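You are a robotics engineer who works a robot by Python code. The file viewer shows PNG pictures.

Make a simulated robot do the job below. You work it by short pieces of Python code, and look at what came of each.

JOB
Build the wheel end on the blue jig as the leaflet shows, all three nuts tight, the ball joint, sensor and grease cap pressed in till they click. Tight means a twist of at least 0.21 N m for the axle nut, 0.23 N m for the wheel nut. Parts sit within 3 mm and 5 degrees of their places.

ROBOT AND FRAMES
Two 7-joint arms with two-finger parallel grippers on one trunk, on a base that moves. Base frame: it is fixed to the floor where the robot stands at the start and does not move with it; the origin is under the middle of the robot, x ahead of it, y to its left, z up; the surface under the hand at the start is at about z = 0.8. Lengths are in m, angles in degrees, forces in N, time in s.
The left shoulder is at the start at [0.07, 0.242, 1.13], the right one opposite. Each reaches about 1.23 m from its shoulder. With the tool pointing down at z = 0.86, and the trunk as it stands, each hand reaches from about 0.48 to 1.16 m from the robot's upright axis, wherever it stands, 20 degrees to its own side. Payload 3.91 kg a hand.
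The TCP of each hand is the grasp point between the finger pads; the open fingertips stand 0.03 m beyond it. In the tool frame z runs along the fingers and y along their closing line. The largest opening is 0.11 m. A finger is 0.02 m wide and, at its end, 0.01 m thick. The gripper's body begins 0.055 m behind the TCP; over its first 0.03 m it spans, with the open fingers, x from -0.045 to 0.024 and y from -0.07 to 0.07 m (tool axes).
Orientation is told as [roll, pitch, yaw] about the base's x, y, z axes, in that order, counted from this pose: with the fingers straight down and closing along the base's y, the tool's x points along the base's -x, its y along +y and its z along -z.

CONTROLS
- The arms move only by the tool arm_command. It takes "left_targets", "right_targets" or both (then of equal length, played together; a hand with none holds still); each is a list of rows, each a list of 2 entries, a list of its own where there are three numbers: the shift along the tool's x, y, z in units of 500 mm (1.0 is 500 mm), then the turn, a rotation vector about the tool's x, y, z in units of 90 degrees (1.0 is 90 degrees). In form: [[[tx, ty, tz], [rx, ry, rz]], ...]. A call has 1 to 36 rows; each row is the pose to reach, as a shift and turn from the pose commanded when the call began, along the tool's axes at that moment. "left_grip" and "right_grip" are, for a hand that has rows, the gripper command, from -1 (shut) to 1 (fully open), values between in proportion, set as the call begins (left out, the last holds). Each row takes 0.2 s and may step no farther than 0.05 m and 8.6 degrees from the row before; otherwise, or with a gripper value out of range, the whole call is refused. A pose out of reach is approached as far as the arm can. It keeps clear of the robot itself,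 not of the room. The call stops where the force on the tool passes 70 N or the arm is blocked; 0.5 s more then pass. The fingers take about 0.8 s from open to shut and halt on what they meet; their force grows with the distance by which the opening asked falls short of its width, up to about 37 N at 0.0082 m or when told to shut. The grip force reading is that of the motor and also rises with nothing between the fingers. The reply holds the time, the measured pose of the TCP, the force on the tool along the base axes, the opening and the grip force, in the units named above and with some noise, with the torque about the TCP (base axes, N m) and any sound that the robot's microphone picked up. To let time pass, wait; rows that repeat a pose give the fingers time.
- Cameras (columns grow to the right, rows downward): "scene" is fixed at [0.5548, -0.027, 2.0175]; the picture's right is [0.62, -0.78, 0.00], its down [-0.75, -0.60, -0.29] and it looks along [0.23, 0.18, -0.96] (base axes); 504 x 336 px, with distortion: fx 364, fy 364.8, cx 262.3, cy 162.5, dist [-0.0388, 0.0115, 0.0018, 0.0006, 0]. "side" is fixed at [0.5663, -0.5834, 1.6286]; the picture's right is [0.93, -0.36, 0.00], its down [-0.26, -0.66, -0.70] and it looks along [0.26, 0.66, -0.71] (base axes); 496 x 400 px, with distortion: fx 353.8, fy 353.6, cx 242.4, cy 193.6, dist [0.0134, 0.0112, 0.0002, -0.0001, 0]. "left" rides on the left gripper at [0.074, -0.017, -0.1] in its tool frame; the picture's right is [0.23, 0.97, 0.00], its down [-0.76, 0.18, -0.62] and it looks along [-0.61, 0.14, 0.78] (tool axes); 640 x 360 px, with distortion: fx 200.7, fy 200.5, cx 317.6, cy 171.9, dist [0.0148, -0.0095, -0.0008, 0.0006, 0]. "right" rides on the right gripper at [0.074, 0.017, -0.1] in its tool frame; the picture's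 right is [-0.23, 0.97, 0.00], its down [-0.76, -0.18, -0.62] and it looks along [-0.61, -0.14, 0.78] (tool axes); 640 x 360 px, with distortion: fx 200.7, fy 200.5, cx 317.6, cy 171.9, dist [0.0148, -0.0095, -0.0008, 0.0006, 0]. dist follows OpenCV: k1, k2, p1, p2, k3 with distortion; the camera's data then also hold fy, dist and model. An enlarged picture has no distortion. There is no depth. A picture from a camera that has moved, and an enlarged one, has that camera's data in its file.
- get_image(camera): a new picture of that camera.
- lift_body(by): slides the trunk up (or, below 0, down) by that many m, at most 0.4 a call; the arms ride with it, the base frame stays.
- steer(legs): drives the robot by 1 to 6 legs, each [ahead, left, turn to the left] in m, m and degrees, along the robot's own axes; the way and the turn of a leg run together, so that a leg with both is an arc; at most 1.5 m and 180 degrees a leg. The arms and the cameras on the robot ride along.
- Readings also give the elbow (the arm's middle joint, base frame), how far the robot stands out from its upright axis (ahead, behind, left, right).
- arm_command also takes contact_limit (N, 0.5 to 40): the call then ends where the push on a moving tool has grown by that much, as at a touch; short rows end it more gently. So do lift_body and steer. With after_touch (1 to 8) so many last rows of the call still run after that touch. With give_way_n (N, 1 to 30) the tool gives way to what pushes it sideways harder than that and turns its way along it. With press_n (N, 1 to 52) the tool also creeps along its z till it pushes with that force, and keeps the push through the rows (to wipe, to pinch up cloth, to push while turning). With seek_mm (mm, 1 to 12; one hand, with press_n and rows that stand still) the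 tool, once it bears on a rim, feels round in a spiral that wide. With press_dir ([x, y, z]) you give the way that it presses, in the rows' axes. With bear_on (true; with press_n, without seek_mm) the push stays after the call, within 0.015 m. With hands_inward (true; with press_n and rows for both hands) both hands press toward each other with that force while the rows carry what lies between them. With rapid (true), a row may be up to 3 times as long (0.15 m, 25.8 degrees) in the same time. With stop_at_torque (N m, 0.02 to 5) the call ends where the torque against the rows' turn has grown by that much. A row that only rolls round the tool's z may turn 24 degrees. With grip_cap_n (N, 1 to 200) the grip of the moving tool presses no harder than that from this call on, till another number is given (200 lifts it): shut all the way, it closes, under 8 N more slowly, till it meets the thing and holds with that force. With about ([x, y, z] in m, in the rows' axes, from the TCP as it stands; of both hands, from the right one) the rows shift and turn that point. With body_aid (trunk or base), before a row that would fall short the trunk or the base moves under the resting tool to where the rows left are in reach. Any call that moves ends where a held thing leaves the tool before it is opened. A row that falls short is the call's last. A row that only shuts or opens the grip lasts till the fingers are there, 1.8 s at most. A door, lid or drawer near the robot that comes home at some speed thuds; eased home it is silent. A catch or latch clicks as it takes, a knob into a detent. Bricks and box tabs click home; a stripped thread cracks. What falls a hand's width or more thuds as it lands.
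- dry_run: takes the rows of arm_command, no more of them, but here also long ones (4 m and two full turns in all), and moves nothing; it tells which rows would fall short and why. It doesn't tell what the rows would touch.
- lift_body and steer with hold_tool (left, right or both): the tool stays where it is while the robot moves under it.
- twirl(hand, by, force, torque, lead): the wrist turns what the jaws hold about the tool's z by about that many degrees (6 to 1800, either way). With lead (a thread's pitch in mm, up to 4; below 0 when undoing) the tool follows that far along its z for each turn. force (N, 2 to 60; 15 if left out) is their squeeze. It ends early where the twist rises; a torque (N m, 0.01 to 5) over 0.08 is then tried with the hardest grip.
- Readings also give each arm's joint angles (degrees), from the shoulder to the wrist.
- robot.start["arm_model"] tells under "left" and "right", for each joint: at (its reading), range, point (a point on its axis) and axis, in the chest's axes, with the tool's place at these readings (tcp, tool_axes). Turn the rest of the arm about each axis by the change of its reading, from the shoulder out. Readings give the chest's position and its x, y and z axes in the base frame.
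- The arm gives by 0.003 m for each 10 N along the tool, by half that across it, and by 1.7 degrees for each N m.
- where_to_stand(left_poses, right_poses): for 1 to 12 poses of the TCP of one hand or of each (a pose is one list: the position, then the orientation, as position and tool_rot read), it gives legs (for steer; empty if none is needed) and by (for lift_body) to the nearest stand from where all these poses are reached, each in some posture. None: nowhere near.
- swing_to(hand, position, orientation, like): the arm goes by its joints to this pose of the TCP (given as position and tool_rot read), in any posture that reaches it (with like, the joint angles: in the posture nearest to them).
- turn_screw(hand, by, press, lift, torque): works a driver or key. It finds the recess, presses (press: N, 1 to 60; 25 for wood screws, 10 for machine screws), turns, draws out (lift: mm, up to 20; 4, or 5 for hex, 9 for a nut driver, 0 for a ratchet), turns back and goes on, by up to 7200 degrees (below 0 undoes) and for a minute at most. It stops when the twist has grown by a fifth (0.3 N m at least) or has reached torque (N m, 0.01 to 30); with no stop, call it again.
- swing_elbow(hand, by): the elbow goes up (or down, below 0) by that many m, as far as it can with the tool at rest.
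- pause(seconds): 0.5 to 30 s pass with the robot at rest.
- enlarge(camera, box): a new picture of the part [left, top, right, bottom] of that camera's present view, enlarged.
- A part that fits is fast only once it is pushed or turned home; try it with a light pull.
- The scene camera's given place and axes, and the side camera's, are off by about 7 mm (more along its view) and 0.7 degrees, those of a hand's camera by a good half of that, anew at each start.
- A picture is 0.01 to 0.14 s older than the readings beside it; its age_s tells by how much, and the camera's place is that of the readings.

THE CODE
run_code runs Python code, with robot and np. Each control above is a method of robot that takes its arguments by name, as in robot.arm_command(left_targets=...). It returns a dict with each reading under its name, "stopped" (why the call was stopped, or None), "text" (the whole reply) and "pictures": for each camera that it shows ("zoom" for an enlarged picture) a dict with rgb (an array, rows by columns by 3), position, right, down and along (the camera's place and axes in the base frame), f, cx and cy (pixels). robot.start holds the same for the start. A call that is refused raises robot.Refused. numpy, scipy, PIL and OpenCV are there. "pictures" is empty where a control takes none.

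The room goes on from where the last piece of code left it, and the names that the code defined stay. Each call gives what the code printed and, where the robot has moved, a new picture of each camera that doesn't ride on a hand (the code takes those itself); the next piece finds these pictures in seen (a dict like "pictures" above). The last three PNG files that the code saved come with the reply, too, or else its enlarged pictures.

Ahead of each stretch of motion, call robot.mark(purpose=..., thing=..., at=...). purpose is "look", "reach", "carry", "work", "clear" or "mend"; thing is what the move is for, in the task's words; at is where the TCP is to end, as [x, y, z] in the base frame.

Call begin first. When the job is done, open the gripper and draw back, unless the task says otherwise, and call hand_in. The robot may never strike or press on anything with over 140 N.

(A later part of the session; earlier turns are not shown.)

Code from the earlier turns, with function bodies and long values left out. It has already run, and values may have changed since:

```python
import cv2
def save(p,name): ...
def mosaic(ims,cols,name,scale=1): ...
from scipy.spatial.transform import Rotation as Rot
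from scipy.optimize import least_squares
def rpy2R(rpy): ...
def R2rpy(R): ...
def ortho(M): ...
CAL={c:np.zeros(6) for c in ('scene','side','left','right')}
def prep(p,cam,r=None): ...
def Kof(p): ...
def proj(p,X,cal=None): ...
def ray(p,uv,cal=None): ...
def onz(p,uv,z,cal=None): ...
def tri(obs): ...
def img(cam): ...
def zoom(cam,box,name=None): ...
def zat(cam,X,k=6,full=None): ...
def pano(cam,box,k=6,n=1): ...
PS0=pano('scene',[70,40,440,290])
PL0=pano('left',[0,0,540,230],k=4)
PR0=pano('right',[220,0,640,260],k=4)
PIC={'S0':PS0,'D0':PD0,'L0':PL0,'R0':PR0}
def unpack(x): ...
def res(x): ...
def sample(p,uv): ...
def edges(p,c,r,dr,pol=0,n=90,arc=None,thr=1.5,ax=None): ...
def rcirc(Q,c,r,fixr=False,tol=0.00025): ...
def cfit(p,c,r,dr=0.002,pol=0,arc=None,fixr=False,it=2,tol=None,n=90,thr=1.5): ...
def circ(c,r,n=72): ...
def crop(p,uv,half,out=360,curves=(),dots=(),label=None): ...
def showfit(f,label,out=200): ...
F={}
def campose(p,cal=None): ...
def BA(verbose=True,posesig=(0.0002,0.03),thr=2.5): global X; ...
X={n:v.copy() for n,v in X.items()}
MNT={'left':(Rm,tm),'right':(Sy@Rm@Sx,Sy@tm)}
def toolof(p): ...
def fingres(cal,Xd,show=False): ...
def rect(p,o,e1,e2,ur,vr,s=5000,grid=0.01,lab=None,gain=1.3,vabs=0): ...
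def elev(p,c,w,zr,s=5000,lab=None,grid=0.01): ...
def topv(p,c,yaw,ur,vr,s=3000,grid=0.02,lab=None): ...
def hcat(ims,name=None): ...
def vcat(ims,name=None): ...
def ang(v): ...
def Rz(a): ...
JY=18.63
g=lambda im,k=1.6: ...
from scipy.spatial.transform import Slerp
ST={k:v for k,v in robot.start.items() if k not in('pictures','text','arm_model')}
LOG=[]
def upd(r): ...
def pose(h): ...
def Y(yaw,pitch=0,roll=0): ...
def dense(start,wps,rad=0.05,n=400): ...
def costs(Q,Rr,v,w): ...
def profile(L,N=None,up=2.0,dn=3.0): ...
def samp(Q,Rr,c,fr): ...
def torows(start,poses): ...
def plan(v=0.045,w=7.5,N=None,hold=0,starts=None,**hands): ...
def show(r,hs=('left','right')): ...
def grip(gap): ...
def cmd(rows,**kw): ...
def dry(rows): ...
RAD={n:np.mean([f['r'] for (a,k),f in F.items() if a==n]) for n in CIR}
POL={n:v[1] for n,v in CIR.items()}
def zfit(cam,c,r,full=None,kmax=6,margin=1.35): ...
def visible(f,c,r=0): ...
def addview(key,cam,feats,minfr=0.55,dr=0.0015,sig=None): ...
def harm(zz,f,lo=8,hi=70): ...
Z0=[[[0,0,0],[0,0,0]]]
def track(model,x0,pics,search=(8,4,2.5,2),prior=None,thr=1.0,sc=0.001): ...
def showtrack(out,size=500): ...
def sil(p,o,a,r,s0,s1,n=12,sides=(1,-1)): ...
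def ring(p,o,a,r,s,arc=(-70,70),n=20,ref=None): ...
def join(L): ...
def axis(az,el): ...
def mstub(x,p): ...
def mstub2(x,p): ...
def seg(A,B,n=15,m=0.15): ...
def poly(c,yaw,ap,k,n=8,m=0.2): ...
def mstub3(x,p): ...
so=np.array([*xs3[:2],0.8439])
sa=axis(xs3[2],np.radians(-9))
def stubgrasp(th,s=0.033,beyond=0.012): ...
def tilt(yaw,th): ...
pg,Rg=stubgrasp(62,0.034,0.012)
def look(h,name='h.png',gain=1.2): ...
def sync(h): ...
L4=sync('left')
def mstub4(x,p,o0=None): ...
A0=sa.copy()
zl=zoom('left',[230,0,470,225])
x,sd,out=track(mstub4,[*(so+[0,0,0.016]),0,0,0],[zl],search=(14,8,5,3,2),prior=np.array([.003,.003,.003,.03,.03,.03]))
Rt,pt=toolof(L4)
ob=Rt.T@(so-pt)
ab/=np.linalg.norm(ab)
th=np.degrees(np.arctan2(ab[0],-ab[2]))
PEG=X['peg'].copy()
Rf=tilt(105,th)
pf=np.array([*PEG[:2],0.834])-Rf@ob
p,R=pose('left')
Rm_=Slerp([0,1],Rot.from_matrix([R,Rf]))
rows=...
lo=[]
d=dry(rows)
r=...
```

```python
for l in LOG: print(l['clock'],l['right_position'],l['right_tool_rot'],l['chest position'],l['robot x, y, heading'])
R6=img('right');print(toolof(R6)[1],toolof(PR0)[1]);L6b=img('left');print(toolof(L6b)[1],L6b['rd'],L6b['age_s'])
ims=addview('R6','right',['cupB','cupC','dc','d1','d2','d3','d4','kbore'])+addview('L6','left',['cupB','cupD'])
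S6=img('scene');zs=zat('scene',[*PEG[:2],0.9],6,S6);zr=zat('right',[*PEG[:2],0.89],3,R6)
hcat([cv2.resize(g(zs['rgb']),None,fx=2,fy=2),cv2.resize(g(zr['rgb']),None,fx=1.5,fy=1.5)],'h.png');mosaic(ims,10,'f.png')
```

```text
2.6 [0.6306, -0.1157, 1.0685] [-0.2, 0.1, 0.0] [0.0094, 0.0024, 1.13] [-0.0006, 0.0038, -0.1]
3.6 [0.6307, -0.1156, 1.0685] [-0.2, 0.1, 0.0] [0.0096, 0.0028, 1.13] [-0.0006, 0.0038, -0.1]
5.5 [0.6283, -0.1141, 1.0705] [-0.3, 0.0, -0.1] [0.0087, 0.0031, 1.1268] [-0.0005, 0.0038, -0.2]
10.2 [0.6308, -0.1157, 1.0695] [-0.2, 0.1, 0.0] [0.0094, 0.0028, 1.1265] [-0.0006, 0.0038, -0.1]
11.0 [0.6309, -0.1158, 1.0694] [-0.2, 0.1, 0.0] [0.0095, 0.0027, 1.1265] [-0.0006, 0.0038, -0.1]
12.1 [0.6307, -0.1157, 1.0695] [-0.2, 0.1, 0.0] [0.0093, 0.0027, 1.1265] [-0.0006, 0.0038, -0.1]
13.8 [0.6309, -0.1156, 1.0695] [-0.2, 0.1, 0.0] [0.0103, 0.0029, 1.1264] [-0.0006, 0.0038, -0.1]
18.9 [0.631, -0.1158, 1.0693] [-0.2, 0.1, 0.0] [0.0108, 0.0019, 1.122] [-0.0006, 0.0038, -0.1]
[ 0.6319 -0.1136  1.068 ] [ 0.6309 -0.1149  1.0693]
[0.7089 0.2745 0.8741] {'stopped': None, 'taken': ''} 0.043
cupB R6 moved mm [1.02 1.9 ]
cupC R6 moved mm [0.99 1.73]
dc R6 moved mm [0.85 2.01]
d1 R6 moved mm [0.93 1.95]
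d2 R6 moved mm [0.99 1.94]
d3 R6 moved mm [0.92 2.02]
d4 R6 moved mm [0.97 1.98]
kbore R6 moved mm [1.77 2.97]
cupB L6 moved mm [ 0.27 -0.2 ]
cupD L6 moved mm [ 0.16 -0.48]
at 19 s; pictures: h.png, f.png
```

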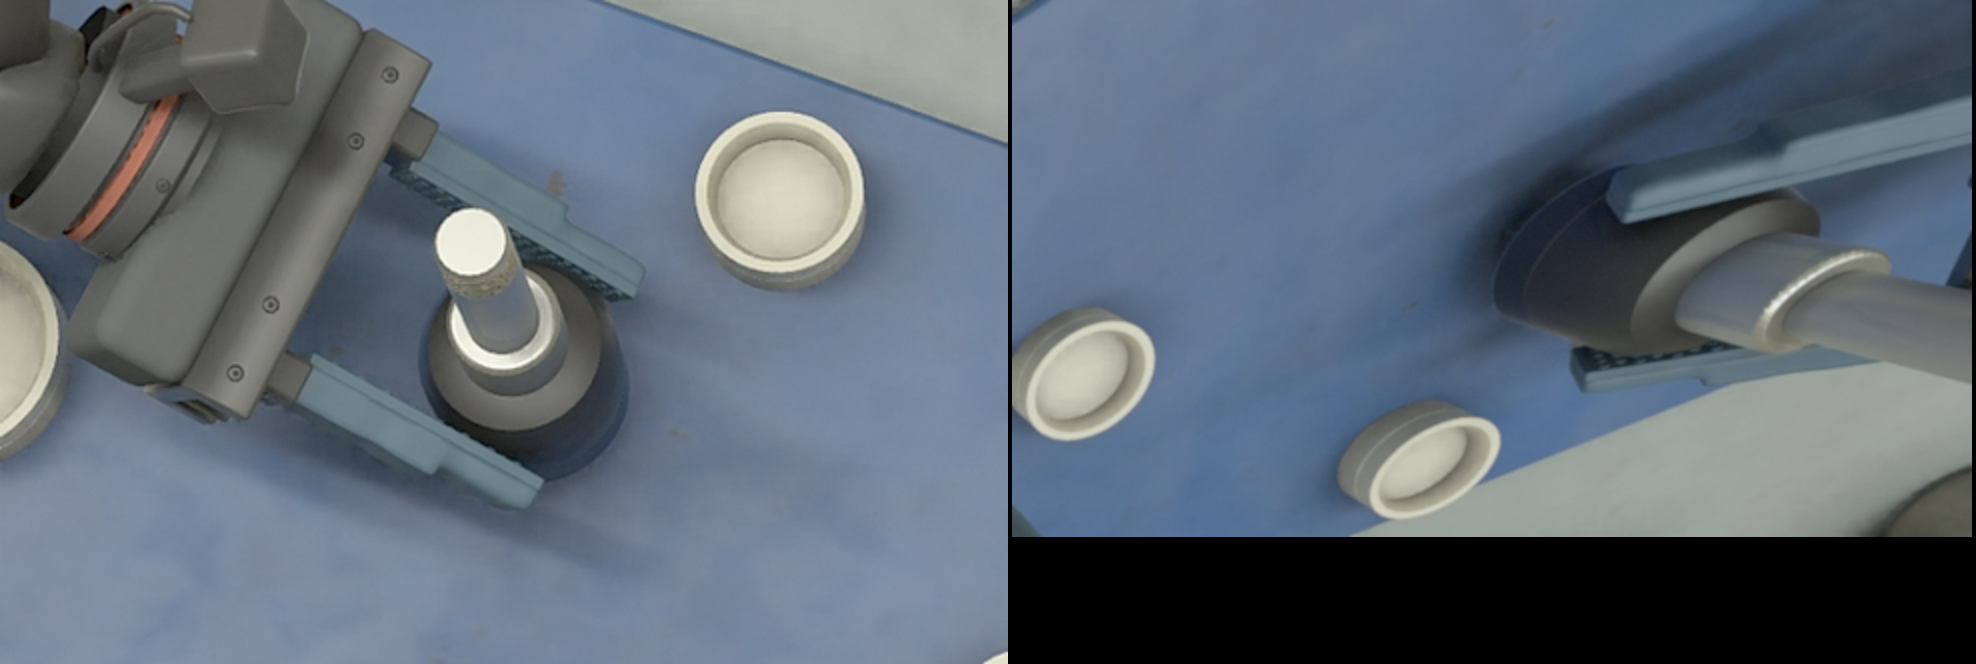

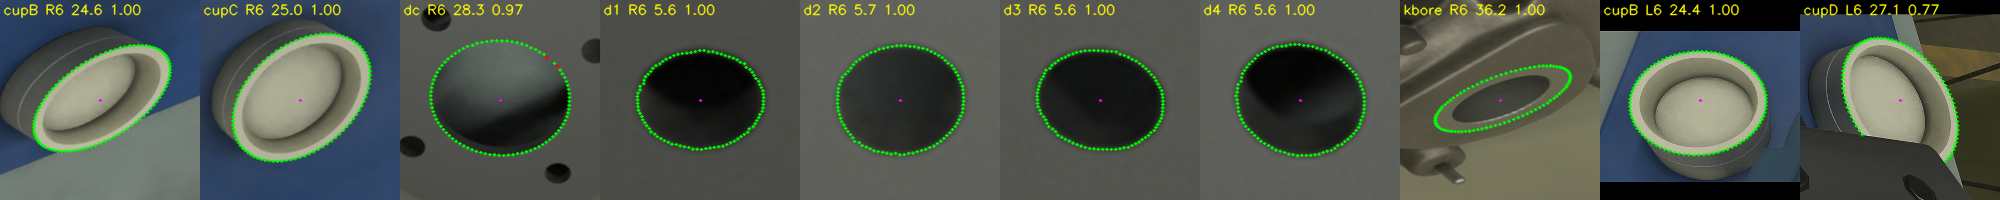

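```python
MNT={'left':(MNT['left'][0],np.array([0.074,-0.0168,-0.1005])),'right':(MNT['right'][0],np.array([0.074,0.0168,-0.1005]))}
def rebase(p,rd):
    h=p['cam'];Rm,tm=MNT[h];p.setdefault('Cpic',p['C0'].copy());p.setdefault('Rpic',p['R0'].copy())
    Rt=ortho(p['Rpic']@Rm.T+rpy2R(rd[h+'_tool_rot']));p['R0']=Rt@Rm;p['C0']=np.array(rd[h+'_position'])+Rt@tm;return p
for k,rd in (('L0',robot.start),('R0',robot.start),('L1',LOG[0]),('R6',LOG[-1]),('L6',LOG[-1])):
    p=rebase(PIC[k],rd);print(k,(p['Cpic']-p['C0'])*1000,np.degrees(Rot.from_matrix(p['R0'].T@p['Rpic']).as_rotvec())*2)
_prep=prep
def prep(p,cam,r=None):
    q=_prep(p,cam,r)
    if cam in('left','right'): rebase(q,LOG[-1])
    return q
def sync(h): return img(h)
BA(posesig=(0.0004,0.05));fingres(CAL,X,True)
```

```text
L0 [0.3721 0.6939 0.0583] [-0.0237 -0.1288 -0.0568]
R0 [ 0.1259 -0.1522  1.0145] [0.0241 0.0847 0.1133]
L1 [0.4078 0.2049 0.3709] [-0.0184  0.0515  0.0111]
R6 [ 1.142   1.5415 -0.7727] [0.0046 0.0827 0.1051]
L6 [ 1.6816 -0.4719 -0.0793] [-0.1566  0.1002 -0.0502]
scene [  7.   -1.  -19.1] [ 0.41 -0.43 -0.28] sd [1.6 1.8 1. ]
side [1.7 1.2 9.3] [0.01 0.11 0.08] sd [1.1 1.  1.1]
left [-0.8 -3.   7. ] [ 0.06 -0.19  0.08] sd [0.2 0.4 0.6]
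right [ 2.9 -1.8 -4.6] [0.1  0.27 0.21] sd [0.2 0.4 0.7]
cost 39.12905725043245 dof 153 peg sd [0.0004 0.0004 0.0007]
L0 [ 0.02 -0.21  0.16] [-0.013 -0.022  0.021]
R0 [ 0.    0.41 -0.7 ] [-0.029  0.04   0.055]
L1 [ 0.03 -0.24 -0.28] [ 0.026  0.031 -0.04 ]
R6 [ 0.25 -0.21  0.34] [ 0.028 -0.033  0.006]
L6 [-0.35 -0.22  0.26] [ 0.014 -0.029  0.016]
finger [0.0097 0.0303 0.0006] [-0.1  0.5  0.1 -0.3  0.5 -0.4 -0.3  0.9 -0.4 -0.3 -0.5 -1.7 -0.1  0.8  0.9  1.2 -0.3  0.3  1.5]
at 19 s; pictures: none, as the robot has not moved
```

```python
def hz(key,box=None,X3=None,k=None):
    cam=PIC[key]['cam'];z=zoom(cam,box) if box is not None else zat(cam,X3,k);z['dp']=PIC[key]['dp'];return z
zl=hz('L6',[230,0,470,225]);zl['ss']=1.5;zr=hz('R6',X3=[*PEG[:2],0.89],k=3)
def vax(a,b): v=np.array([a,b,1.]);return v/np.linalg.norm(v)
def mst(x,p):
    o=x[:3];a=vax(x[3],x[4]);s1,s2,rc=x[5:8]
    L=[ring(p,o,a,0.028,0.0,(-40,40))]
    if p['cam']=='left': L+=[sil(p,o,a,rc,0.058,0.073,8),sil(p,o,a,0.010,0.084,0.112,14),ring(p,o,a,0.0235,s1,(-70,70),20),ring(p,o,a,rc,s2,(-60,60),14)]
    if p['cam']=='right': L+=[sil(p,o,a,0.028,0.002,0.018,8),sil(p,o,a,rc,0.06,0.073,8),sil(p,o,a,0.010,0.09,0.115),ring(p,o,a,0.0235,s1,(-70,70),20),ring(p,o,a,rc,s2,(-60,60),14)]
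    if p['cam']=='scene': L+=[ring(p,o,a,0.00878,0.1532,(-180,175),30),ring(p,o,a,0.0235,s1,(-110,110),30),ring(p,o,a,rc,s2,(-60,60),14)]
    return join(L)
Rt,pt=toolof(L6b);Rt,pt=pose('left');o0=pt+Rt@ob;a0=Rt@ab
x,sd,out=track(mst,[*o0,a0[0],a0[1],0.052,0.054,0.0154],[zl,zr,zs],search=(14,10,7,5,3,2),prior=np.array([.003,.003,.003,.03,.03,.002,.002,.0005]))
print(o0,x[:3],np.degrees(x[3:5]),x[5:],sd);hcat(showtrack(out,650),'f.png');
```

```text
Traceback (most recent call last):
  File "code32", line 14, in <module>
    x,sd,out=track(mst,[*o0,a0[0],a0[1],0.052,0.054,0.0154],[zl,zr,zs],search=(14,10,7,5,3,2),prior=np.array([.003,.003,.003,.03,.03,.002,.002,.0005]))
                            ~~^^^
IndexError: invalid index to scalar variable.
at 19 s; pictures: 231_zoom.png, 233_zoom.png
```

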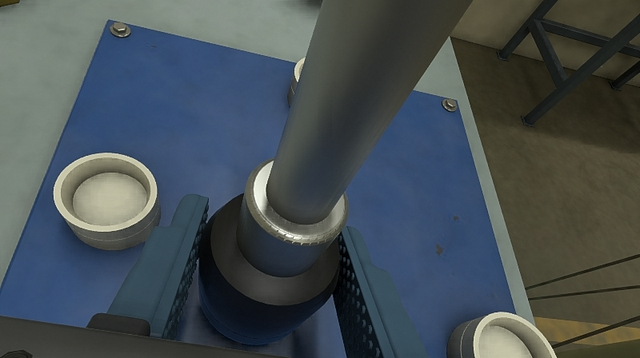

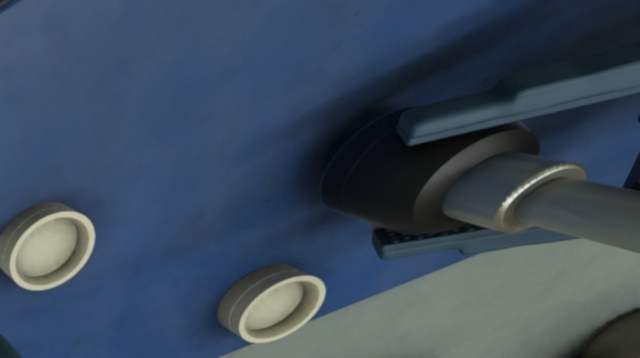

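```python
pt,Rt=pose('left');o0=pt+Rt@ob;a0=Rt@ab
x,sd,out=track(mst,[*o0,a0[0],a0[1],0.052,0.054,0.0154],[zl,zr,zs],search=(14,10,7,5,3,2),prior=np.array([.003,.003,.003,.03,.03,.002,.002,.0005]))
print(o0,x[:3],np.degrees(x[3:5]),x[5:],sd);hcat(showtrack(out,650),'f.png');
```

```text
[0.7092 0.266  0.8337] [0.7098 0.2661 0.8318] [-0.1387 -0.3899] [0.0474 0.0525 0.0155] [0.0001 0.0001 0.0001 0.0009 0.0007 0.0002 0.0002 0.    ]
at 19 s; pictures: f.png
```

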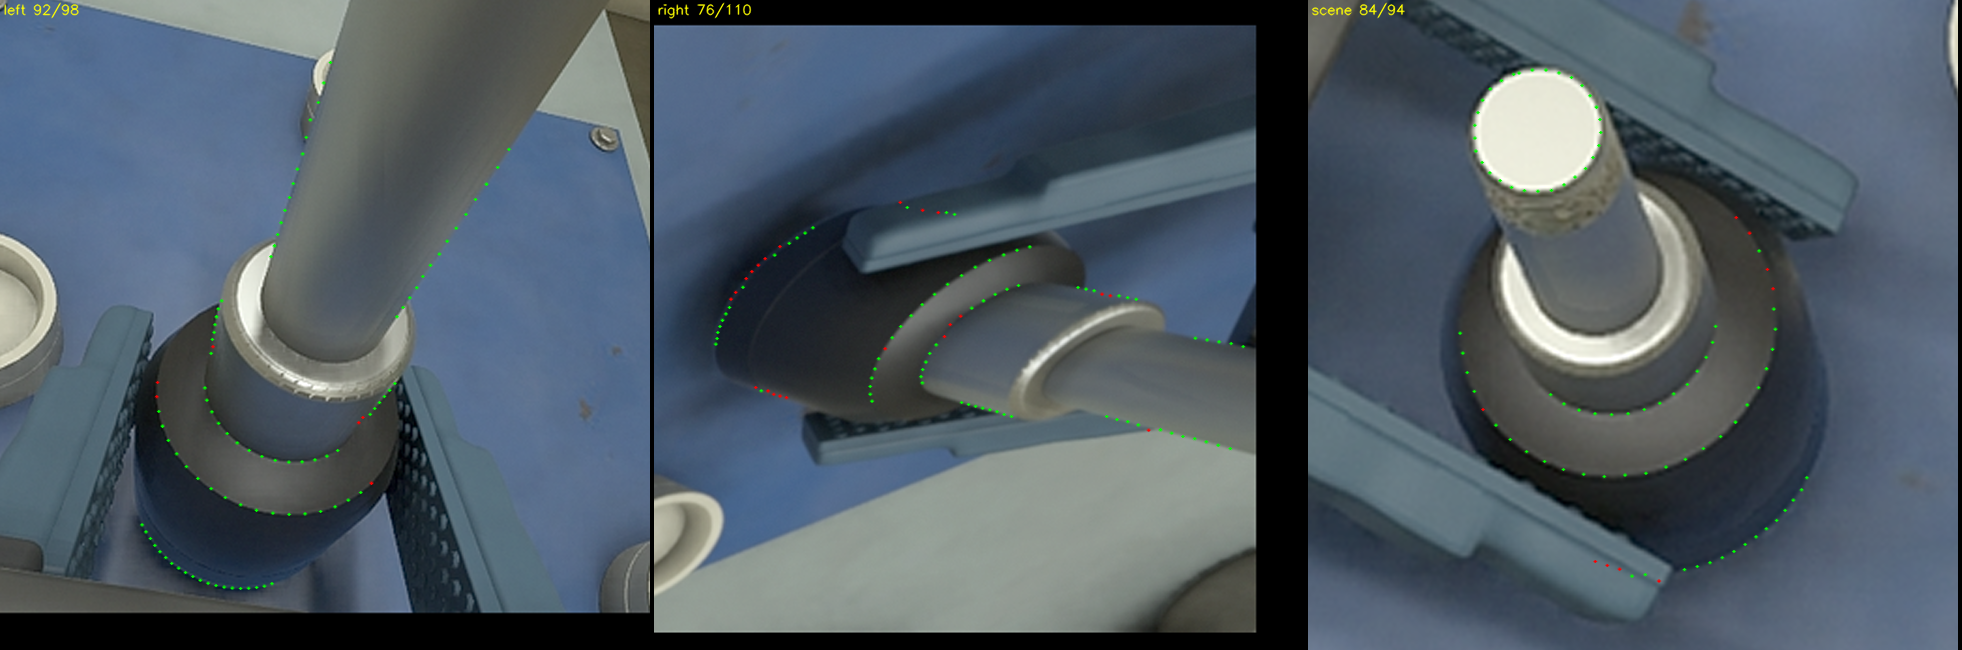

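```python
xp,sd,out=track(lambda x,p:poly(x[:3],x[3],x[4],4),[*PEG,np.radians(JY),0.0083],[PS0,PL0,PR0],search=(3,2));print(xp);PEG=xp[:3].copy()
pt,Rt=pose('left');ob=Rt.T@(x[:3]-pt);ab=Rt.T@vax(x[3],x[4])
def level(R,ab):
    a=R@ab;v=np.cross(a,[0,0,1.]);return Rot.from_rotvec(v).as_matrix()@R
Rf=level(Rt,ab);pf=np.array([*PEG[:2],0.808])-Rf@ob
robot.mark(purpose='carry',thing='stub axle',at=pf.tolist())
poses=[(np.array([*pf[:2],pt[2]-d]),Rf) for d in np.r_[0.003,0.006,np.arange(0.008,0.0245,0.002)]]
r=cmd({'left_targets':torows((pt,Rt),poses)},contact_limit=4)
pt,Rt=pose('left');print('foot',pt+Rt@ob,PEG)
```

```text
[0.7089 0.2656 0.8219 0.3366 0.0082]
t 20.5 stopped: stopped in row 5 (left hand): the force on the tool changed by as much as was asked; the commanded pose now lies on the row's line, as far along as the tool got [("left joints allow a turn about the tool's z of", [300.0, -80.0]), ('stopped in row 5 (left hand)', "the force on the tool changed by as much as was asked; the commanded pose now lies on the row's line, as far along as the tool got")]
  left [0.7053, 0.2752, 0.8663] [0.8, 62.7, 105.5] F [-0.5, 0.9, -9.0] T [0.08, 0.06, 0.04] gap 0.0558 37.1 q [68.2, 71.1, -82.5, 113.0, 133.7, -35.7, 113.8]
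foot [0.7082 0.2656 0.8239] [0.7089 0.2656 0.8219]
at 21 s; pictures: scene, side
```

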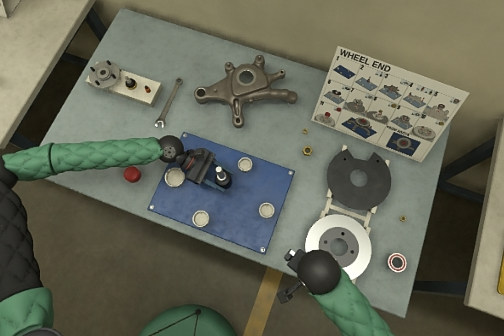

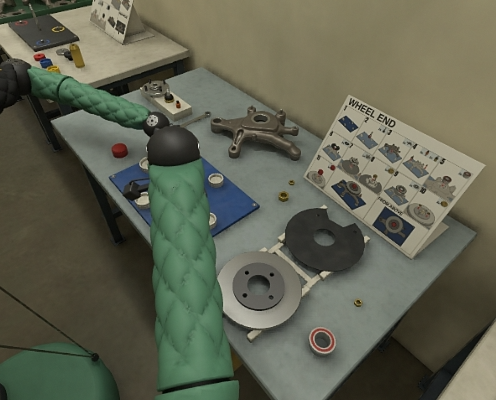

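```python
def localpose(cam,feats,prior=(0.0006,0.06)):
    """pose correction of the present hand picture from fixed landmarks"""
    f=img(cam);O=[]
    for n in feats:
        if not visible(f,X[n]): continue
        z=zfit(cam,X[n],RAD[n],f);ft=cfit(z,X[n],RAD[n],0.0018,POL.get(n,0),it=3)
        if ft is None or ft['fr']<0.5 or abs(ft['r']-RAD[n])>0.0006: continue
        O.append((z,X[n],ft['uv'],n,ft))
    ps=np.array([prior[0]]*3+[np.radians(prior[1])]*3)
    def res(d):
        r=[d/ps]
        for z,c,uv,n,ft in O: z['dp']=d;r.append((proj(z,c)-uv)/0.7)
        return np.concatenate(r)
    s=least_squares(res,np.zeros(6),x_scale=1e-3,loss='soft_l1');print(cam,[o[3] for o in O],'dp',np.round(s.x[:3]*1000,2),np.round(np.degrees(s.x[3:]),3),'res',np.round(s.fun[6:],1))
    f['dp']=s.x;return f
def hz(f,box=None,X3=None,k=None,ss=1):
    z=zoom(f['cam'],box) if box is not None else zat(f['cam'],X3,k,f);z['dp']=f.get('dp',np.zeros(6));z['ss']=ss;return z
def measure_stub():
    fl=localpose('left',['cupB','cupD','cupC']);fr=localpose('right',['cupB','cupC','dc'])
    zl=hz(fl,[230,0,470,225],ss=1.5);zr=hz(fr,X3=[*PEG[:2],0.88],k=3);zs=zat('scene',[*PEG[:2],0.9],6,S6)
    pt,Rt=pose('left');o0=pt+Rt@ob;a0=Rt@ab
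    x,sd,out=track(mst,[*o0,a0[0],a0[1],0.0474,0.0525,0.0155],[zl,zr,zs],search=(10,7,5,3,2),prior=np.array([.003,.003,.003,.03,.03,.0003,.0003,.0002]))
    print('by arm',o0,'seen',x[:3],np.degrees(x[3:5]),x[5:],'off mm',(x[:3]-PEG)*1000);hcat(showtrack(out,500),'f.png');return x
x=measure_stub()
```

```text
left ['cupB', 'cupD'] dp [-0.31  0.8   0.77] [-0.013 -0.015  0.02 ] res [ 0.1 -0.  -0.3  0.2]
right ['cupB', 'cupC', 'dc'] dp [ 0.11 -0.29  0.31] [ 0.015 -0.03  -0.01 ] res [-0.5 -0.1  0.4 -0.1  0.1 -0. ]
by arm [0.7082 0.2656 0.8239] seen [0.7075 0.2661 0.822 ] [0.2332 0.3565] [0.0486 0.0536 0.0155] off mm [-1.4193  0.4978  0.01  ]
at 21 s; pictures: f.png
```

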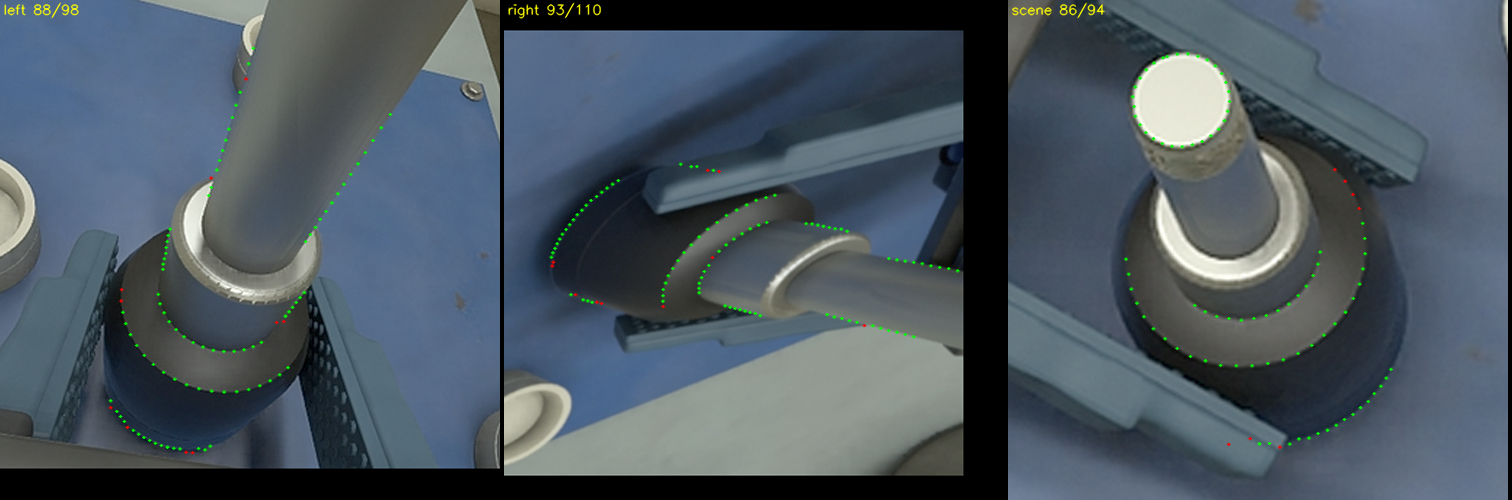

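```python
pt,Rt=pose('left');ob=Rt.T@(x[:3]-pt);ab=Rt.T@vax(x[3],x[4])
dxy=np.r_[(PEG-x[:3])[:2],0];lv=np.cross(Rt@ab,[0,0,1.])
rows=[]
for i in range(1,37):
    k=min(1,i/2);Rw=Rz(1.5*i)@Rot.from_rotvec(lv*k*0.7).as_matrix()
    rows.append([(Rt.T@dxy*k/0.5).tolist(),(Rt.T@Rot.from_matrix(Rw).as_rotvec()/(np.pi/2)).tolist()])
robot.mark(purpose='work',thing='stub axle',at=(pt-[0,0,0.012]).tolist())
r=cmd({'left_targets':rows},about=ob.tolist(),press_n=5,press_dir=(Rt.T@[0,0,-1.]).tolist(),stop_at_torque=0.25)
pt,Rt=pose('left');print('foot',pt+Rt@ob,PEG)
```

```text
t 25.8 stopped: stopped in row 25 (left hand): the arm was blocked; the commanded pose is now the measured one [("left joints allow a turn about the tool's z of", [360.0, -30.0]), ('the left forearm leant on something, up to 126 N', ''), ('stops so far', 1), ('stopped in row 25 (left hand)', 'the arm was blocked; the commanded pose is now the measured one')]
  left [0.7159, 0.2622, 0.9036] [-6.3, 64.9, 130.6] F [-0.2, -0.2, -12.1] T [0.09, 0.07, 0.01] gap 0.0558 36.8 q [17.1, 50.0, -15.7, 125.5, 62.5, -49.9, 174.3]
foot [0.7254 0.256  0.8597] [0.7089 0.2656 0.8219]
at 26 s; pictures: scene, side
```

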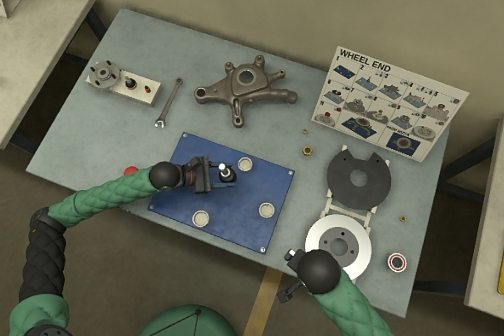

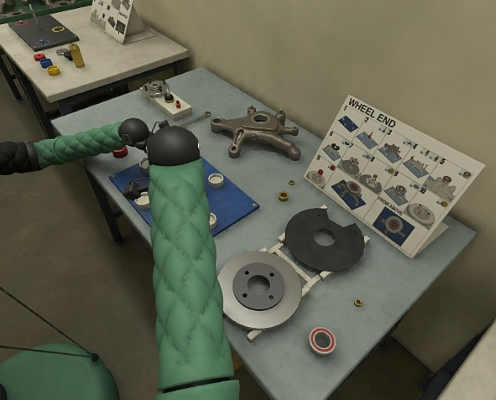

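```python
print(r['text'])
a=zoom('scene',[20,130,190,250]);b=zoom('side',[0,100,180,230]);c=zat('side',X['cap'],6);d=zat('scene',X['cap'],6)
mosaic([g(i['rgb']) for i in(a,b,c,d)],2,'f.png',1.5)
```

```text
clock: 25.8
left_position: [0.7159, 0.2622, 0.9036]
left_tool_rot: [-6.3, 64.9, 130.6]
left_ft_force: [-0.2, -0.2, -12.1]
left_ft_torque: [0.09, 0.07, 0.01]
left_finger_gap: 0.0558
left_finger_force: 36.8
left_joint angles: [17.1, 50.0, -15.7, 125.5, 62.5, -49.9, 174.3]
left_elbow: [0.2083, 0.6498, 0.7944]
right_position: [0.632, -0.1141, 1.0685]
right_tool_rot: [-0.2, 0.1, 0.0]
right_ft_force: [-0.5, 0.3, -0.7]
right_ft_torque: [0.01, -0.02, 0.0]
right_finger_gap: 0.1097
right_finger_force: 0.0
right_joint angles: [89.4, 42.4, -72.3, 120.4, -81.8, 105.1, -101.0]
right_elbow: [0.4938, -0.5803, 1.1298]
left joints allow a turn about the tool's z of: [360.0, -30.0]
the left forearm leant on something, up to 126 N
trunk travel left (down, up): [-0.569, 0.371]
robot x, y, heading: [-0.0007, 0.0038, -0.1]
stands out: [0.764, 0.27, 0.752, 0.668]
chest position: [0.0101, 0.003, 1.1219]
chest axes: [[1.0, 0.0005, -0.009], [-0.0005, 1.0, -0.0013], [0.009, 0.0013, 1.0]]
stops so far: 1
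stopped in row 25 (left hand): the arm was blocked; the commanded pose is now the measured one
at 26 s; pictures: f.png
```

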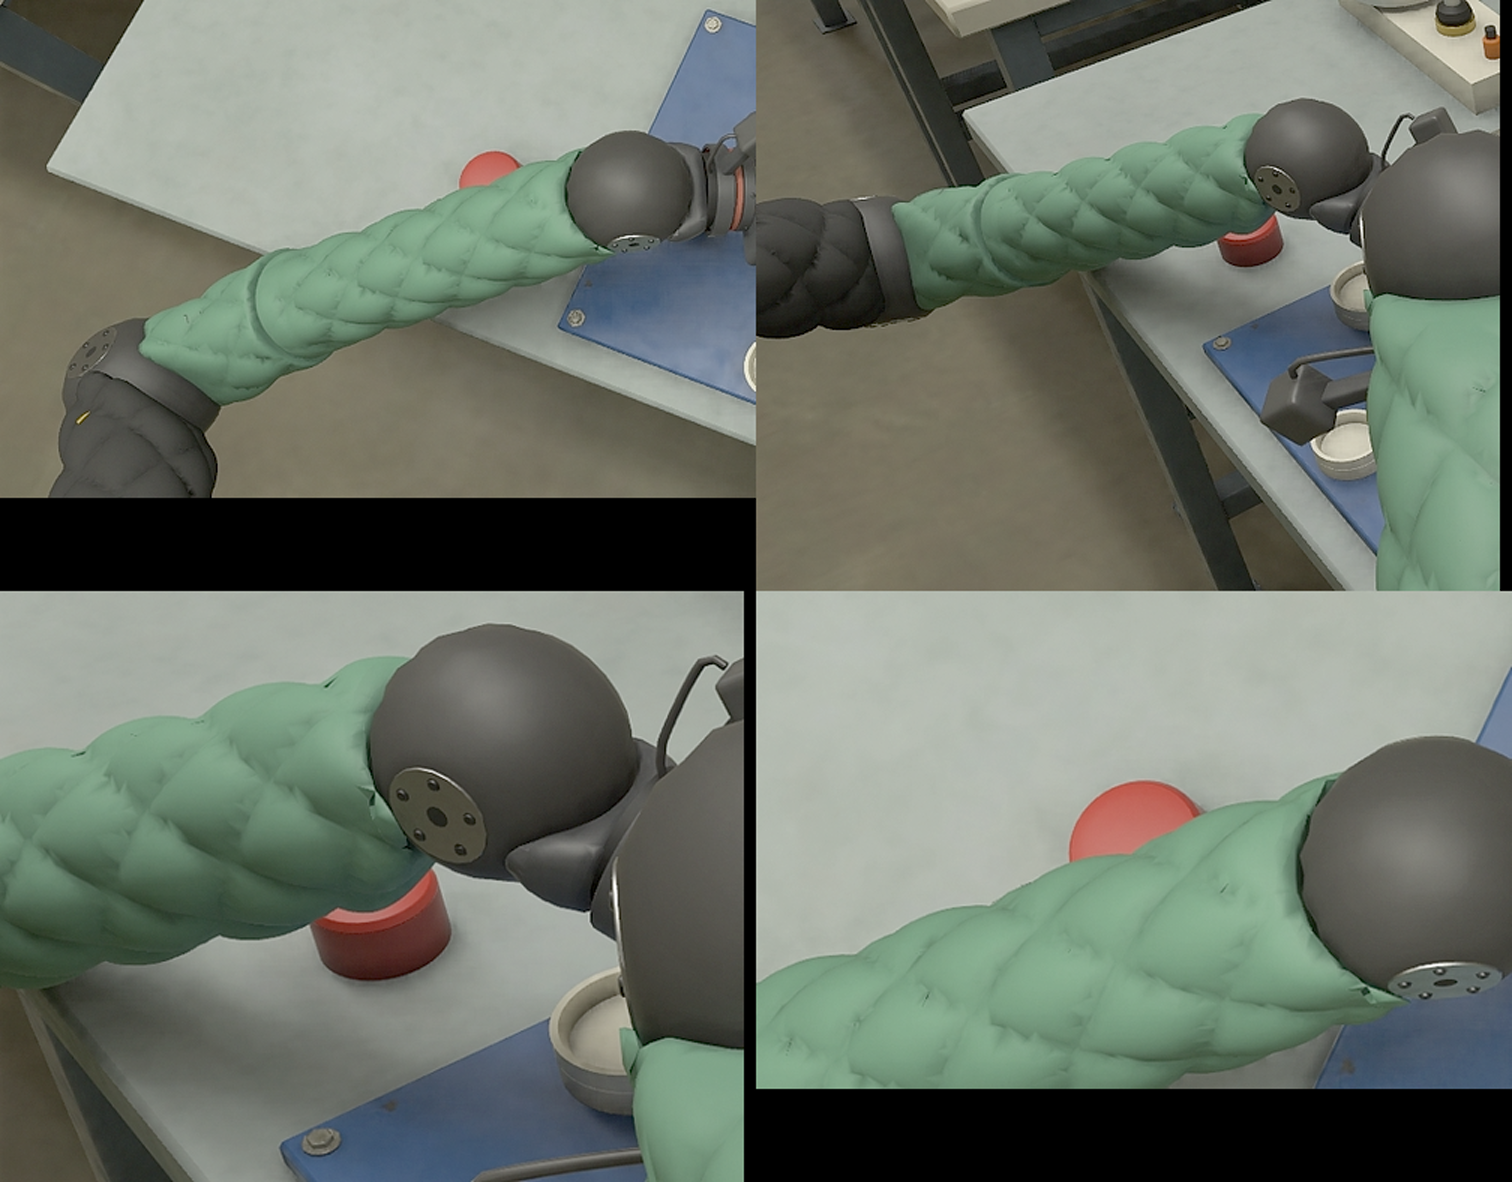

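```python
robot.mark(purpose='mend',thing='left elbow clear of the bench',at=ST['left_position'])
r=upd(robot.swing_elbow(hand='left',by=0.33));show(r,['left']);print(r['left_elbow'],[l['left_elbow'] for l in LOG])
```

```text
t 26.3 stopped: None [('left hand out of reach, approached as far as the arm can', 'row 1'), ('the left forearm leant on something, up to 5 N', ''), ('stops so far', 1)]
  left [0.7152, 0.2654, 0.9046] [-6.1, 64.8, 130.9] F [-0.6, 0.7, -11.9] T [0.09, 0.08, 0.02] gap 0.0558 36.8 q [17.0, 49.8, -15.3, 125.3, 62.6, -50.3, 174.0]
[0.2066, 0.6478, 0.7918] [[0.195, 0.7625, 1.0387], [0.195, 0.7625, 1.0387], [0.3039, 0.722, 1.0365], [0.3505, 0.7043, 1.1275], [0.3538, 0.706, 1.1281], [0.3511, 0.7027, 1.1269], [0.3507, 0.7054, 1.1311], [0.2689, 0.7413, 1.0544], [0.2647, 0.7418, 1.0476], [0.2083, 0.6498, 0.7944], [0.2066, 0.6478, 0.7918]]
at 26 s; pictures: scene, side
```

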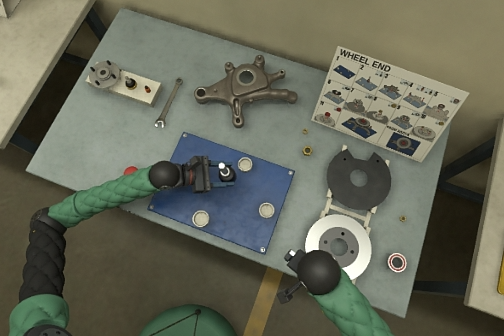

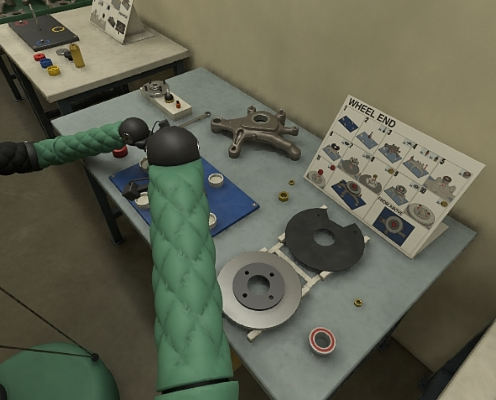

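```python
AM=robot.start['arm_model']
def chest(): return np.array(ST['chest position']),np.array(ST['chest axes']).T
def fk(h,q,ch=None,jac=False):
    m=AM[h];R=np.eye(3);t=np.zeros(3);P=[];A=[]
    for i in range(7):
        a=np.array(m['axis'][i]);a=a/np.linalg.norm(a);c=np.array(m['point'][i]);P.append(R@c+t);A.append(R@a)
        Ri=Rot.from_rotvec(a*np.radians(q[i]-m['at'][i])).as_matrix();t=R@(c-Ri@c)+t;R=R@Ri
    c0,Rc=ch or chest();Rc=ortho(Rc)
    p=c0+Rc@(R@np.array(m['tcp'])+t);Rt=Rc@R@ortho(np.array(m['tool_axes']).T);P=np.array(P)@Rc.T+c0;A=np.array(A)@Rc.T
    if jac: return p,Rt,P,np.r_[np.cross(A,p-P).T,A.T]
    return p,Rt,P
def ik(h,p,R,q0,ch=None,ez=None,it=60):
    q=np.array(q0,float)
    for _ in range(it):
        pp,RR,P,J=fk(h,q,ch,True);e=np.r_[p-pp,Rot.from_matrix(R@RR.T).as_rotvec()]
        if ez is not None:
            Je=np.zeros(7);Je[:3]=np.cross(J[3:,:3].T,P[3]-P[:3])[:,2];J=np.r_[J,Je[None]];e=np.r_[e,ez-P[3,2]]
        dq=J.T@np.linalg.solve(J@J.T+1e-5*np.eye(len(J)),e);dq*=min(1,0.2/max(np.abs(dq).max(),1e-9));q+=np.degrees(dq)
        if np.abs(e).max()<1e-5: break
    return q,np.abs(e).max()
q=ST['left_joint angles'];p_,R_,P_=fk('left',q);print(p_,R2rpy(R_),P_[3],ST['left_position'],ST['left_tool_rot'])
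for ez in np.arange(0.8,1.35,0.05):
    q,e=ik('left',p_,R_,q,ez=ez);print(round(ez,2),np.round(q),round(e,4))
print('planned turn')
for yaw in (45,60,75,90,105,120,135):
    Rf=Rz(yaw-105.5)@rpy2R([0.8,62.7,105.5]);pf=np.array([*PEG[:2],0.822])-Rf@ob
    print(yaw,[np.round(ik('left',pf,Rf,LOG[8]['left_joint angles'],ez=ez)[0]).tolist() for ez in (0.85,1.05,1.2)])
```

```text
[0.7077 0.2623 0.9117] [ -7.3097  64.8971 129.7316] [0.2077 0.6485 0.7945] [0.7152, 0.2654, 0.9046] [-6.1, 64.8, 130.9]
0.8 [ 17.  51. -16. 125.  63. -50. 174.] 0.0
0.85 [ 21.  57. -23. 125.  63. -43. 179.] 0.0
0.9 [ 27.  62. -32. 125.  62. -37. 184.] 0.0
0.95 [ 35.  67. -43. 125.  60. -32. 189.] 0.0
1.0 [ 48.  71. -58. 125.  57. -26. 196.] 0.0
1.05 [ 65.  73. -78. 125.  51. -21. 205.] 0.0
1.1 [  84.   73. -100.  125.   42.  -17.  218.] 0.0
1.15 [ 102.   71. -121.  125.   26.  -13.  238.] 0.0
1.2 [ 115.   67. -136.  125.    0.  -12.  266.] 0.0
1.25 [ 124.   62. -148.  125.  -26.  -13.  296.] 0.0
1.3 [ 130.   56. -158.  125.  -44.  -18.  318.] 0.0
planned turn
45 [[45.0, 42.0, -38.0, 88.0, 123.0, -113.0, 95.0], [78.0, 53.0, -91.0, 88.0, 144.0, -94.0, 76.0], [104.0, 46.0, -132.0, 88.0, 164.0, -85.0, 59.0]]
60 [[41.0, 46.0, -36.0, 93.0, 122.0, -100.0, 102.0], [77.0, 57.0, -90.0, 93.0, 146.0, -81.0, 83.0], [106.0, 51.0, -133.0, 93.0, 168.0, -73.0, 65.0]]
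75 [[37.0, 50.0, -33.0, 99.0, 120.0, -86.0, 109.0], [74.0, 62.0, -88.0, 99.0, 146.0, -67.0, 90.0], [108.0, 55.0, -134.0, 99.0, 171.0, -59.0, 70.0]]
90 [[31.0, 53.0, -29.0, 105.0, 116.0, -72.0, 118.0], [72.0, 66.0, -86.0, 105.0, 143.0, -52.0, 99.0], [110.0, 60.0, -136.0, 105.0, 173.0, -44.0, 75.0]]
105 [[26.0, 55.0, -26.0, 111.0, 107.0, -59.0, 130.0], [69.0, 70.0, -84.0, 111.0, 136.0, -36.0, 112.0], [112.0, 63.0, -138.0, 111.0, 176.0, -28.0, 78.0]]
120 [[21.0, 57.0, -24.0, 117.0, 92.0, -47.0, 148.0], [66.0, 72.0, -83.0, 117.0, 115.0, -22.0, 137.0], [114.0, 65.0, -140.0, 117.0, 184.0, -11.0, 77.0]]
135 [[18.0, 58.0, -24.0, 123.0, 69.0, -41.0, 174.0], [66.0, 73.0, -83.0, 123.0, 62.0, -18.0, 195.0], [115.0, 66.0, -141.0, 123.0, -18.0, -8.0, 286.0]]
at 26 s; pictures: none, as the robot has not moved
```

```python
robot.mark(purpose='mend',thing='left forearm clear of the bench',at=(np.array(ST['left_position'])+[0,0,0.12]).tolist())
r=upd(robot.lift_body(by=0.12));show(r);print(r['left_elbow'],r['chest position'])
L7=look('left')
for n,k in (('cupA','L1'),('cupB','L6'),('cupD','L6'),('cupA','L0')):
    z=F[n,k]['p'];f=cfit(z,F[n,k]['c'],RAD[n],0.0006,-1,n=720);print(n,k,harm(z,f,12,100))
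```

```text
t 28.4 stopped: None [('the left forearm leant on something, up to 7 N', ''), ('stops so far', 1)]
  left [0.7166, 0.2638, 1.0235] [-6.1, 64.9, 130.9] F [0.4, 0.2, -12.0] T [0.07, 0.1, -0.01] gap 0.0558 37.1 q [17.0, 50.0, -15.4, 125.4, 62.6, -50.1, 174.2]
  right [0.6315, -0.1148, 1.1885] [-0.2, 0.2, 0.0] F [-0.8, -1.5, -0.6] T [0.03, 0.02, -0.01] gap 0.1097 0.0 q [89.3, 42.5, -72.2, 120.6, -81.8, 105.1, -100.9]
[0.2083, 0.6482, 0.912] [0.0105, 0.0027, 1.2423]
left cam pose [0.7166 0.2638 1.0235] [ -6.0117  64.8458 130.9427]
cupA L1 [(48, 15.8, 3.5), (47, 6.3, 3.29), (49, 6.1, 3.6), (46, 3.8, -0.58)]
cupB L6 [(48, 9.6, 3.53), (96, 1.9, -0.15), (27, 1.4, 0.47), (32, 1.4, -1.48)]
cupD L6 [(48, 10.8, 3.66), (49, 3.4, 2.22), (51, 2.9, -1.78), (47, 2.6, -2.08)]
cupA L0 [(48, 15.0, 3.6), (96, 3.4, -0.05), (36, 2.3, -1.58), (29, 1.8, -1.05)]
at 28 s; pictures: scene, side, h.png
```

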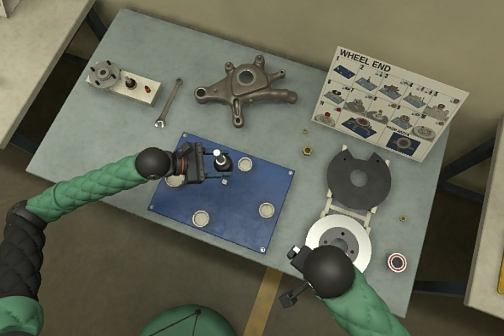

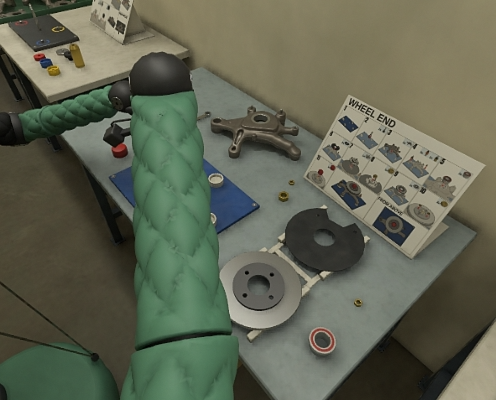

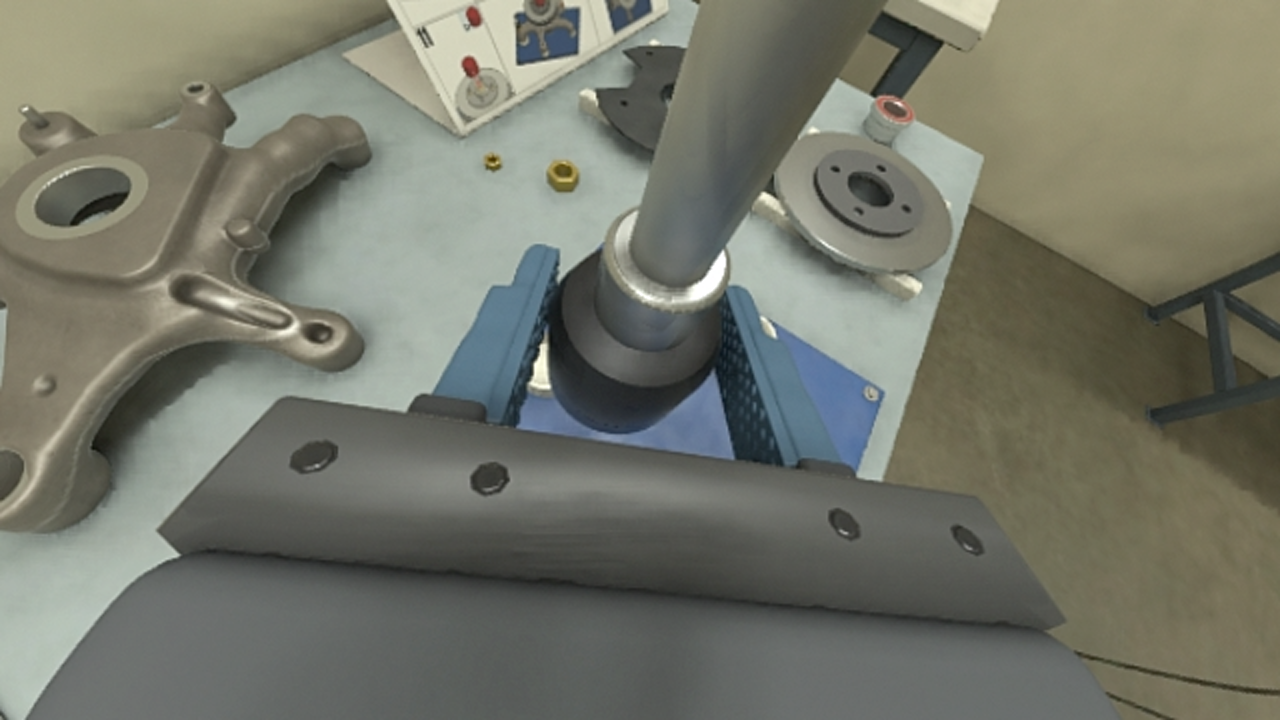

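```python
fl=localpose('left',['kbore','dc','nutA','brg']);zl=hz(fl,[230,0,470,225],ss=1.5)
pt,Rt=pose('left');o0=pt+Rt@ob;a0=Rt@ab;S7=img('scene');zs=zat('scene',o0+0.07*a0,6,S7)
x,sd,out=track(mst,[*o0,a0[0]/a0[2],a0[1]/a0[2],0.0482,0.0532,0.0155],[zl,zs],search=(10,7,5,3,2),prior=np.array([.002,.002,.002,.03,.03,.0003,.0003,.0002]))
o1=x[:3];a1=vax(x[3],x[4]);print(Rt.T@(o1-pt),ob,Rt.T@a1,ab,x[5:]);ims=showtrack(out,500)
ob=Rt.T@(o1-pt);ab=Rt.T@a1
e2=Rt[:,1]-a1*(a1@Rt[:,1]);e2/=np.linalg.norm(e2);AX=np.array([np.cross(e2,a1),e2,a1]).T  # stub frame; equals Rz(yaw) when upright
def harm3(z,c,r,dr,arc,N,n=500,pol=0):
    c=np.array(c,float)
    for it in range(3):
        E=edges(z,c,r,dr if it==0 else max(0.0003,2*np.linalg.norm(c-z['C0'])/z['f']),pol,n=n,arc=arc,thr=0.3,ax=AX)
        C,d=ray(z,E);Q=((C+d*(((c-C)@a1)/(d@a1))[:,None]-c)@AX)[:,:2]
        xy,r,inl,rms=rcirc(Q,[0,0],r,tol=0.0002);c=c+AX@np.r_[xy,0]
    Q=Q[inl]-xy;aa=np.arctan2(Q[:,1],Q[:,0]);d=np.linalg.norm(Q,axis=1)
    B=np.c_[[np.cos(k*aa) for k in range(6)]+[np.sin(k*aa) for k in range(1,6)]].T;d=d-B@np.linalg.lstsq(B,d,rcond=None)[0]
    return np.array([np.mean(d*np.exp(1j*k*aa))*1e6 for k in N])
zb=hz(fl,X3=o1+0.05*a1,k=6);camaz=ang(AX.T@(campose(zb)[1]-o1))
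for s_,r_ in ((0.0482,0.0235),(0.0532,0.0155)):
    hh=harm3(zb,o1+s_*a1,r_,0.001,(camaz-75,camaz+75),[40]);print('40:',abs(hh),np.degrees(np.angle(hh))/40)
u,v=proj(S7,o1+0.1532*a1);HH=[]
rng=np.random.default_rng(1)
for i in range(12):
    du,dv=rng.uniform(-20,20,2);w=42*rng.uniform(1,1.08);z=zoom('scene',[u+du-w,v+dv-w*2/3,u+du+w,v+dv+w*2/3])
    HH.append(harm3(z,o1+0.1532*a1,0.00878,0.001,None,range(16,33),n=240,pol=-1))
HH=np.array(HH);print(np.round(abs(HH.mean(0)),1),np.round(HH.std(0)/12**.5,1));print('24:',np.degrees(np.angle(HH.mean(0)[8]))/24,np.round(np.degrees(np.angle(HH[:,8]))/24,1))
hcat(ims,'f.png');
```

```text
left ['kbore', 'dc', 'nutA', 'brg'] dp [-0.22  0.87  0.99] [-0.053  0.02   0.019] res [ 0.2 -0.2 -0.6  0.5 -0.3  0.9  0.7 -0.5]
[-0.0365 -0.      0.0292] [-0.0351 -0.      0.0287] [ 0.8883  0.0019 -0.4593] [ 0.8863  0.0009 -0.463 ] [0.0468 0.0528 0.0155]
40: [13.7142] [-2.9259]
40: [8.3241] [-3.1808]
[ 0.2  1.5  0.4  0.   1.8  1.   1.1  0.4 11.3  0.9  1.1  1.6  0.8  1.1  0.5  0.9  1. ] [1.1 1.6 1.  1.2 1.3 1.2 0.8 0.9 1.3 0.8 1.  0.9 0.8 1.  0.8 0.8 0.8]
24: -5.725076600389859 [-5.4 -5.7 -6.1 -6.7 -6.  -5.7 -5.3 -5.6 -5.1 -5.  -5.4 -5.9]
at 28 s; pictures: f.png
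```

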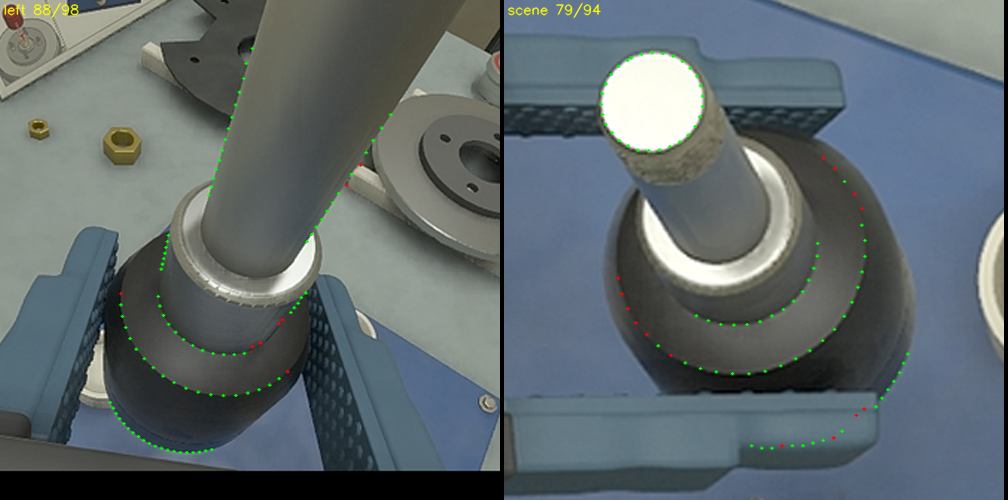

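```python
def upright(yaw):
    e2=np.array([0,1.,0])-ab*ab[1];e2/=np.linalg.norm(e2);B=np.array([np.cross(e2,ab),e2,ab]).T
    return Rz(yaw)@B.T
Rf=upright(84.5);pf=np.array([*PEG[:2],0.95])-Rf@ob;print(pf,R2rpy(Rf))
rows=plan(left=[(pf,Rf)],v=0.025,w=5);d=dry(rows)
robot.mark(purpose='mend',thing='stub axle',at=pf.tolist())
r=cmd(rows);print(r['left_elbow'])
r=upd(robot.swing_elbow(hand='left',by=float(np.clip(1.2-r['left_elbow'][2],0,0.35))));show(r,['left']);print(r['left_elbow'])
```

```text
[0.7098 0.2748 0.9958] [ 0.2414 62.6566 84.7144]
every row is in reach
t 31.5 stopped: None [("left joints allow a turn about the tool's z of", [290.0, -60.0]), ('stops so far', 1)]
  left [0.7103, 0.2739, 0.996] [0.0, 62.6, 84.4] F [-0.5, -0.5, -12.7] T [0.14, 0.01, 0.0] gap 0.0558 36.9 q [29.2, 48.1, -22.1, 105.2, 113.0, -81.1, 118.4]
[0.2827, 0.6356, 0.931]
t 34.7 stopped: None [('stops so far', 1)]
  left [0.7099, 0.275, 0.9962] [0.0, 62.6, 84.4] F [0.3, 0.1, -11.2] T [0.11, -0.02, 0.02] gap 0.0558 36.9 q [81.7, 66.5, -96.1, 105.2, 147.8, -54.0, 94.1]
[0.3148, 0.7249, 1.2059]
at 35 s; pictures: scene, side
```

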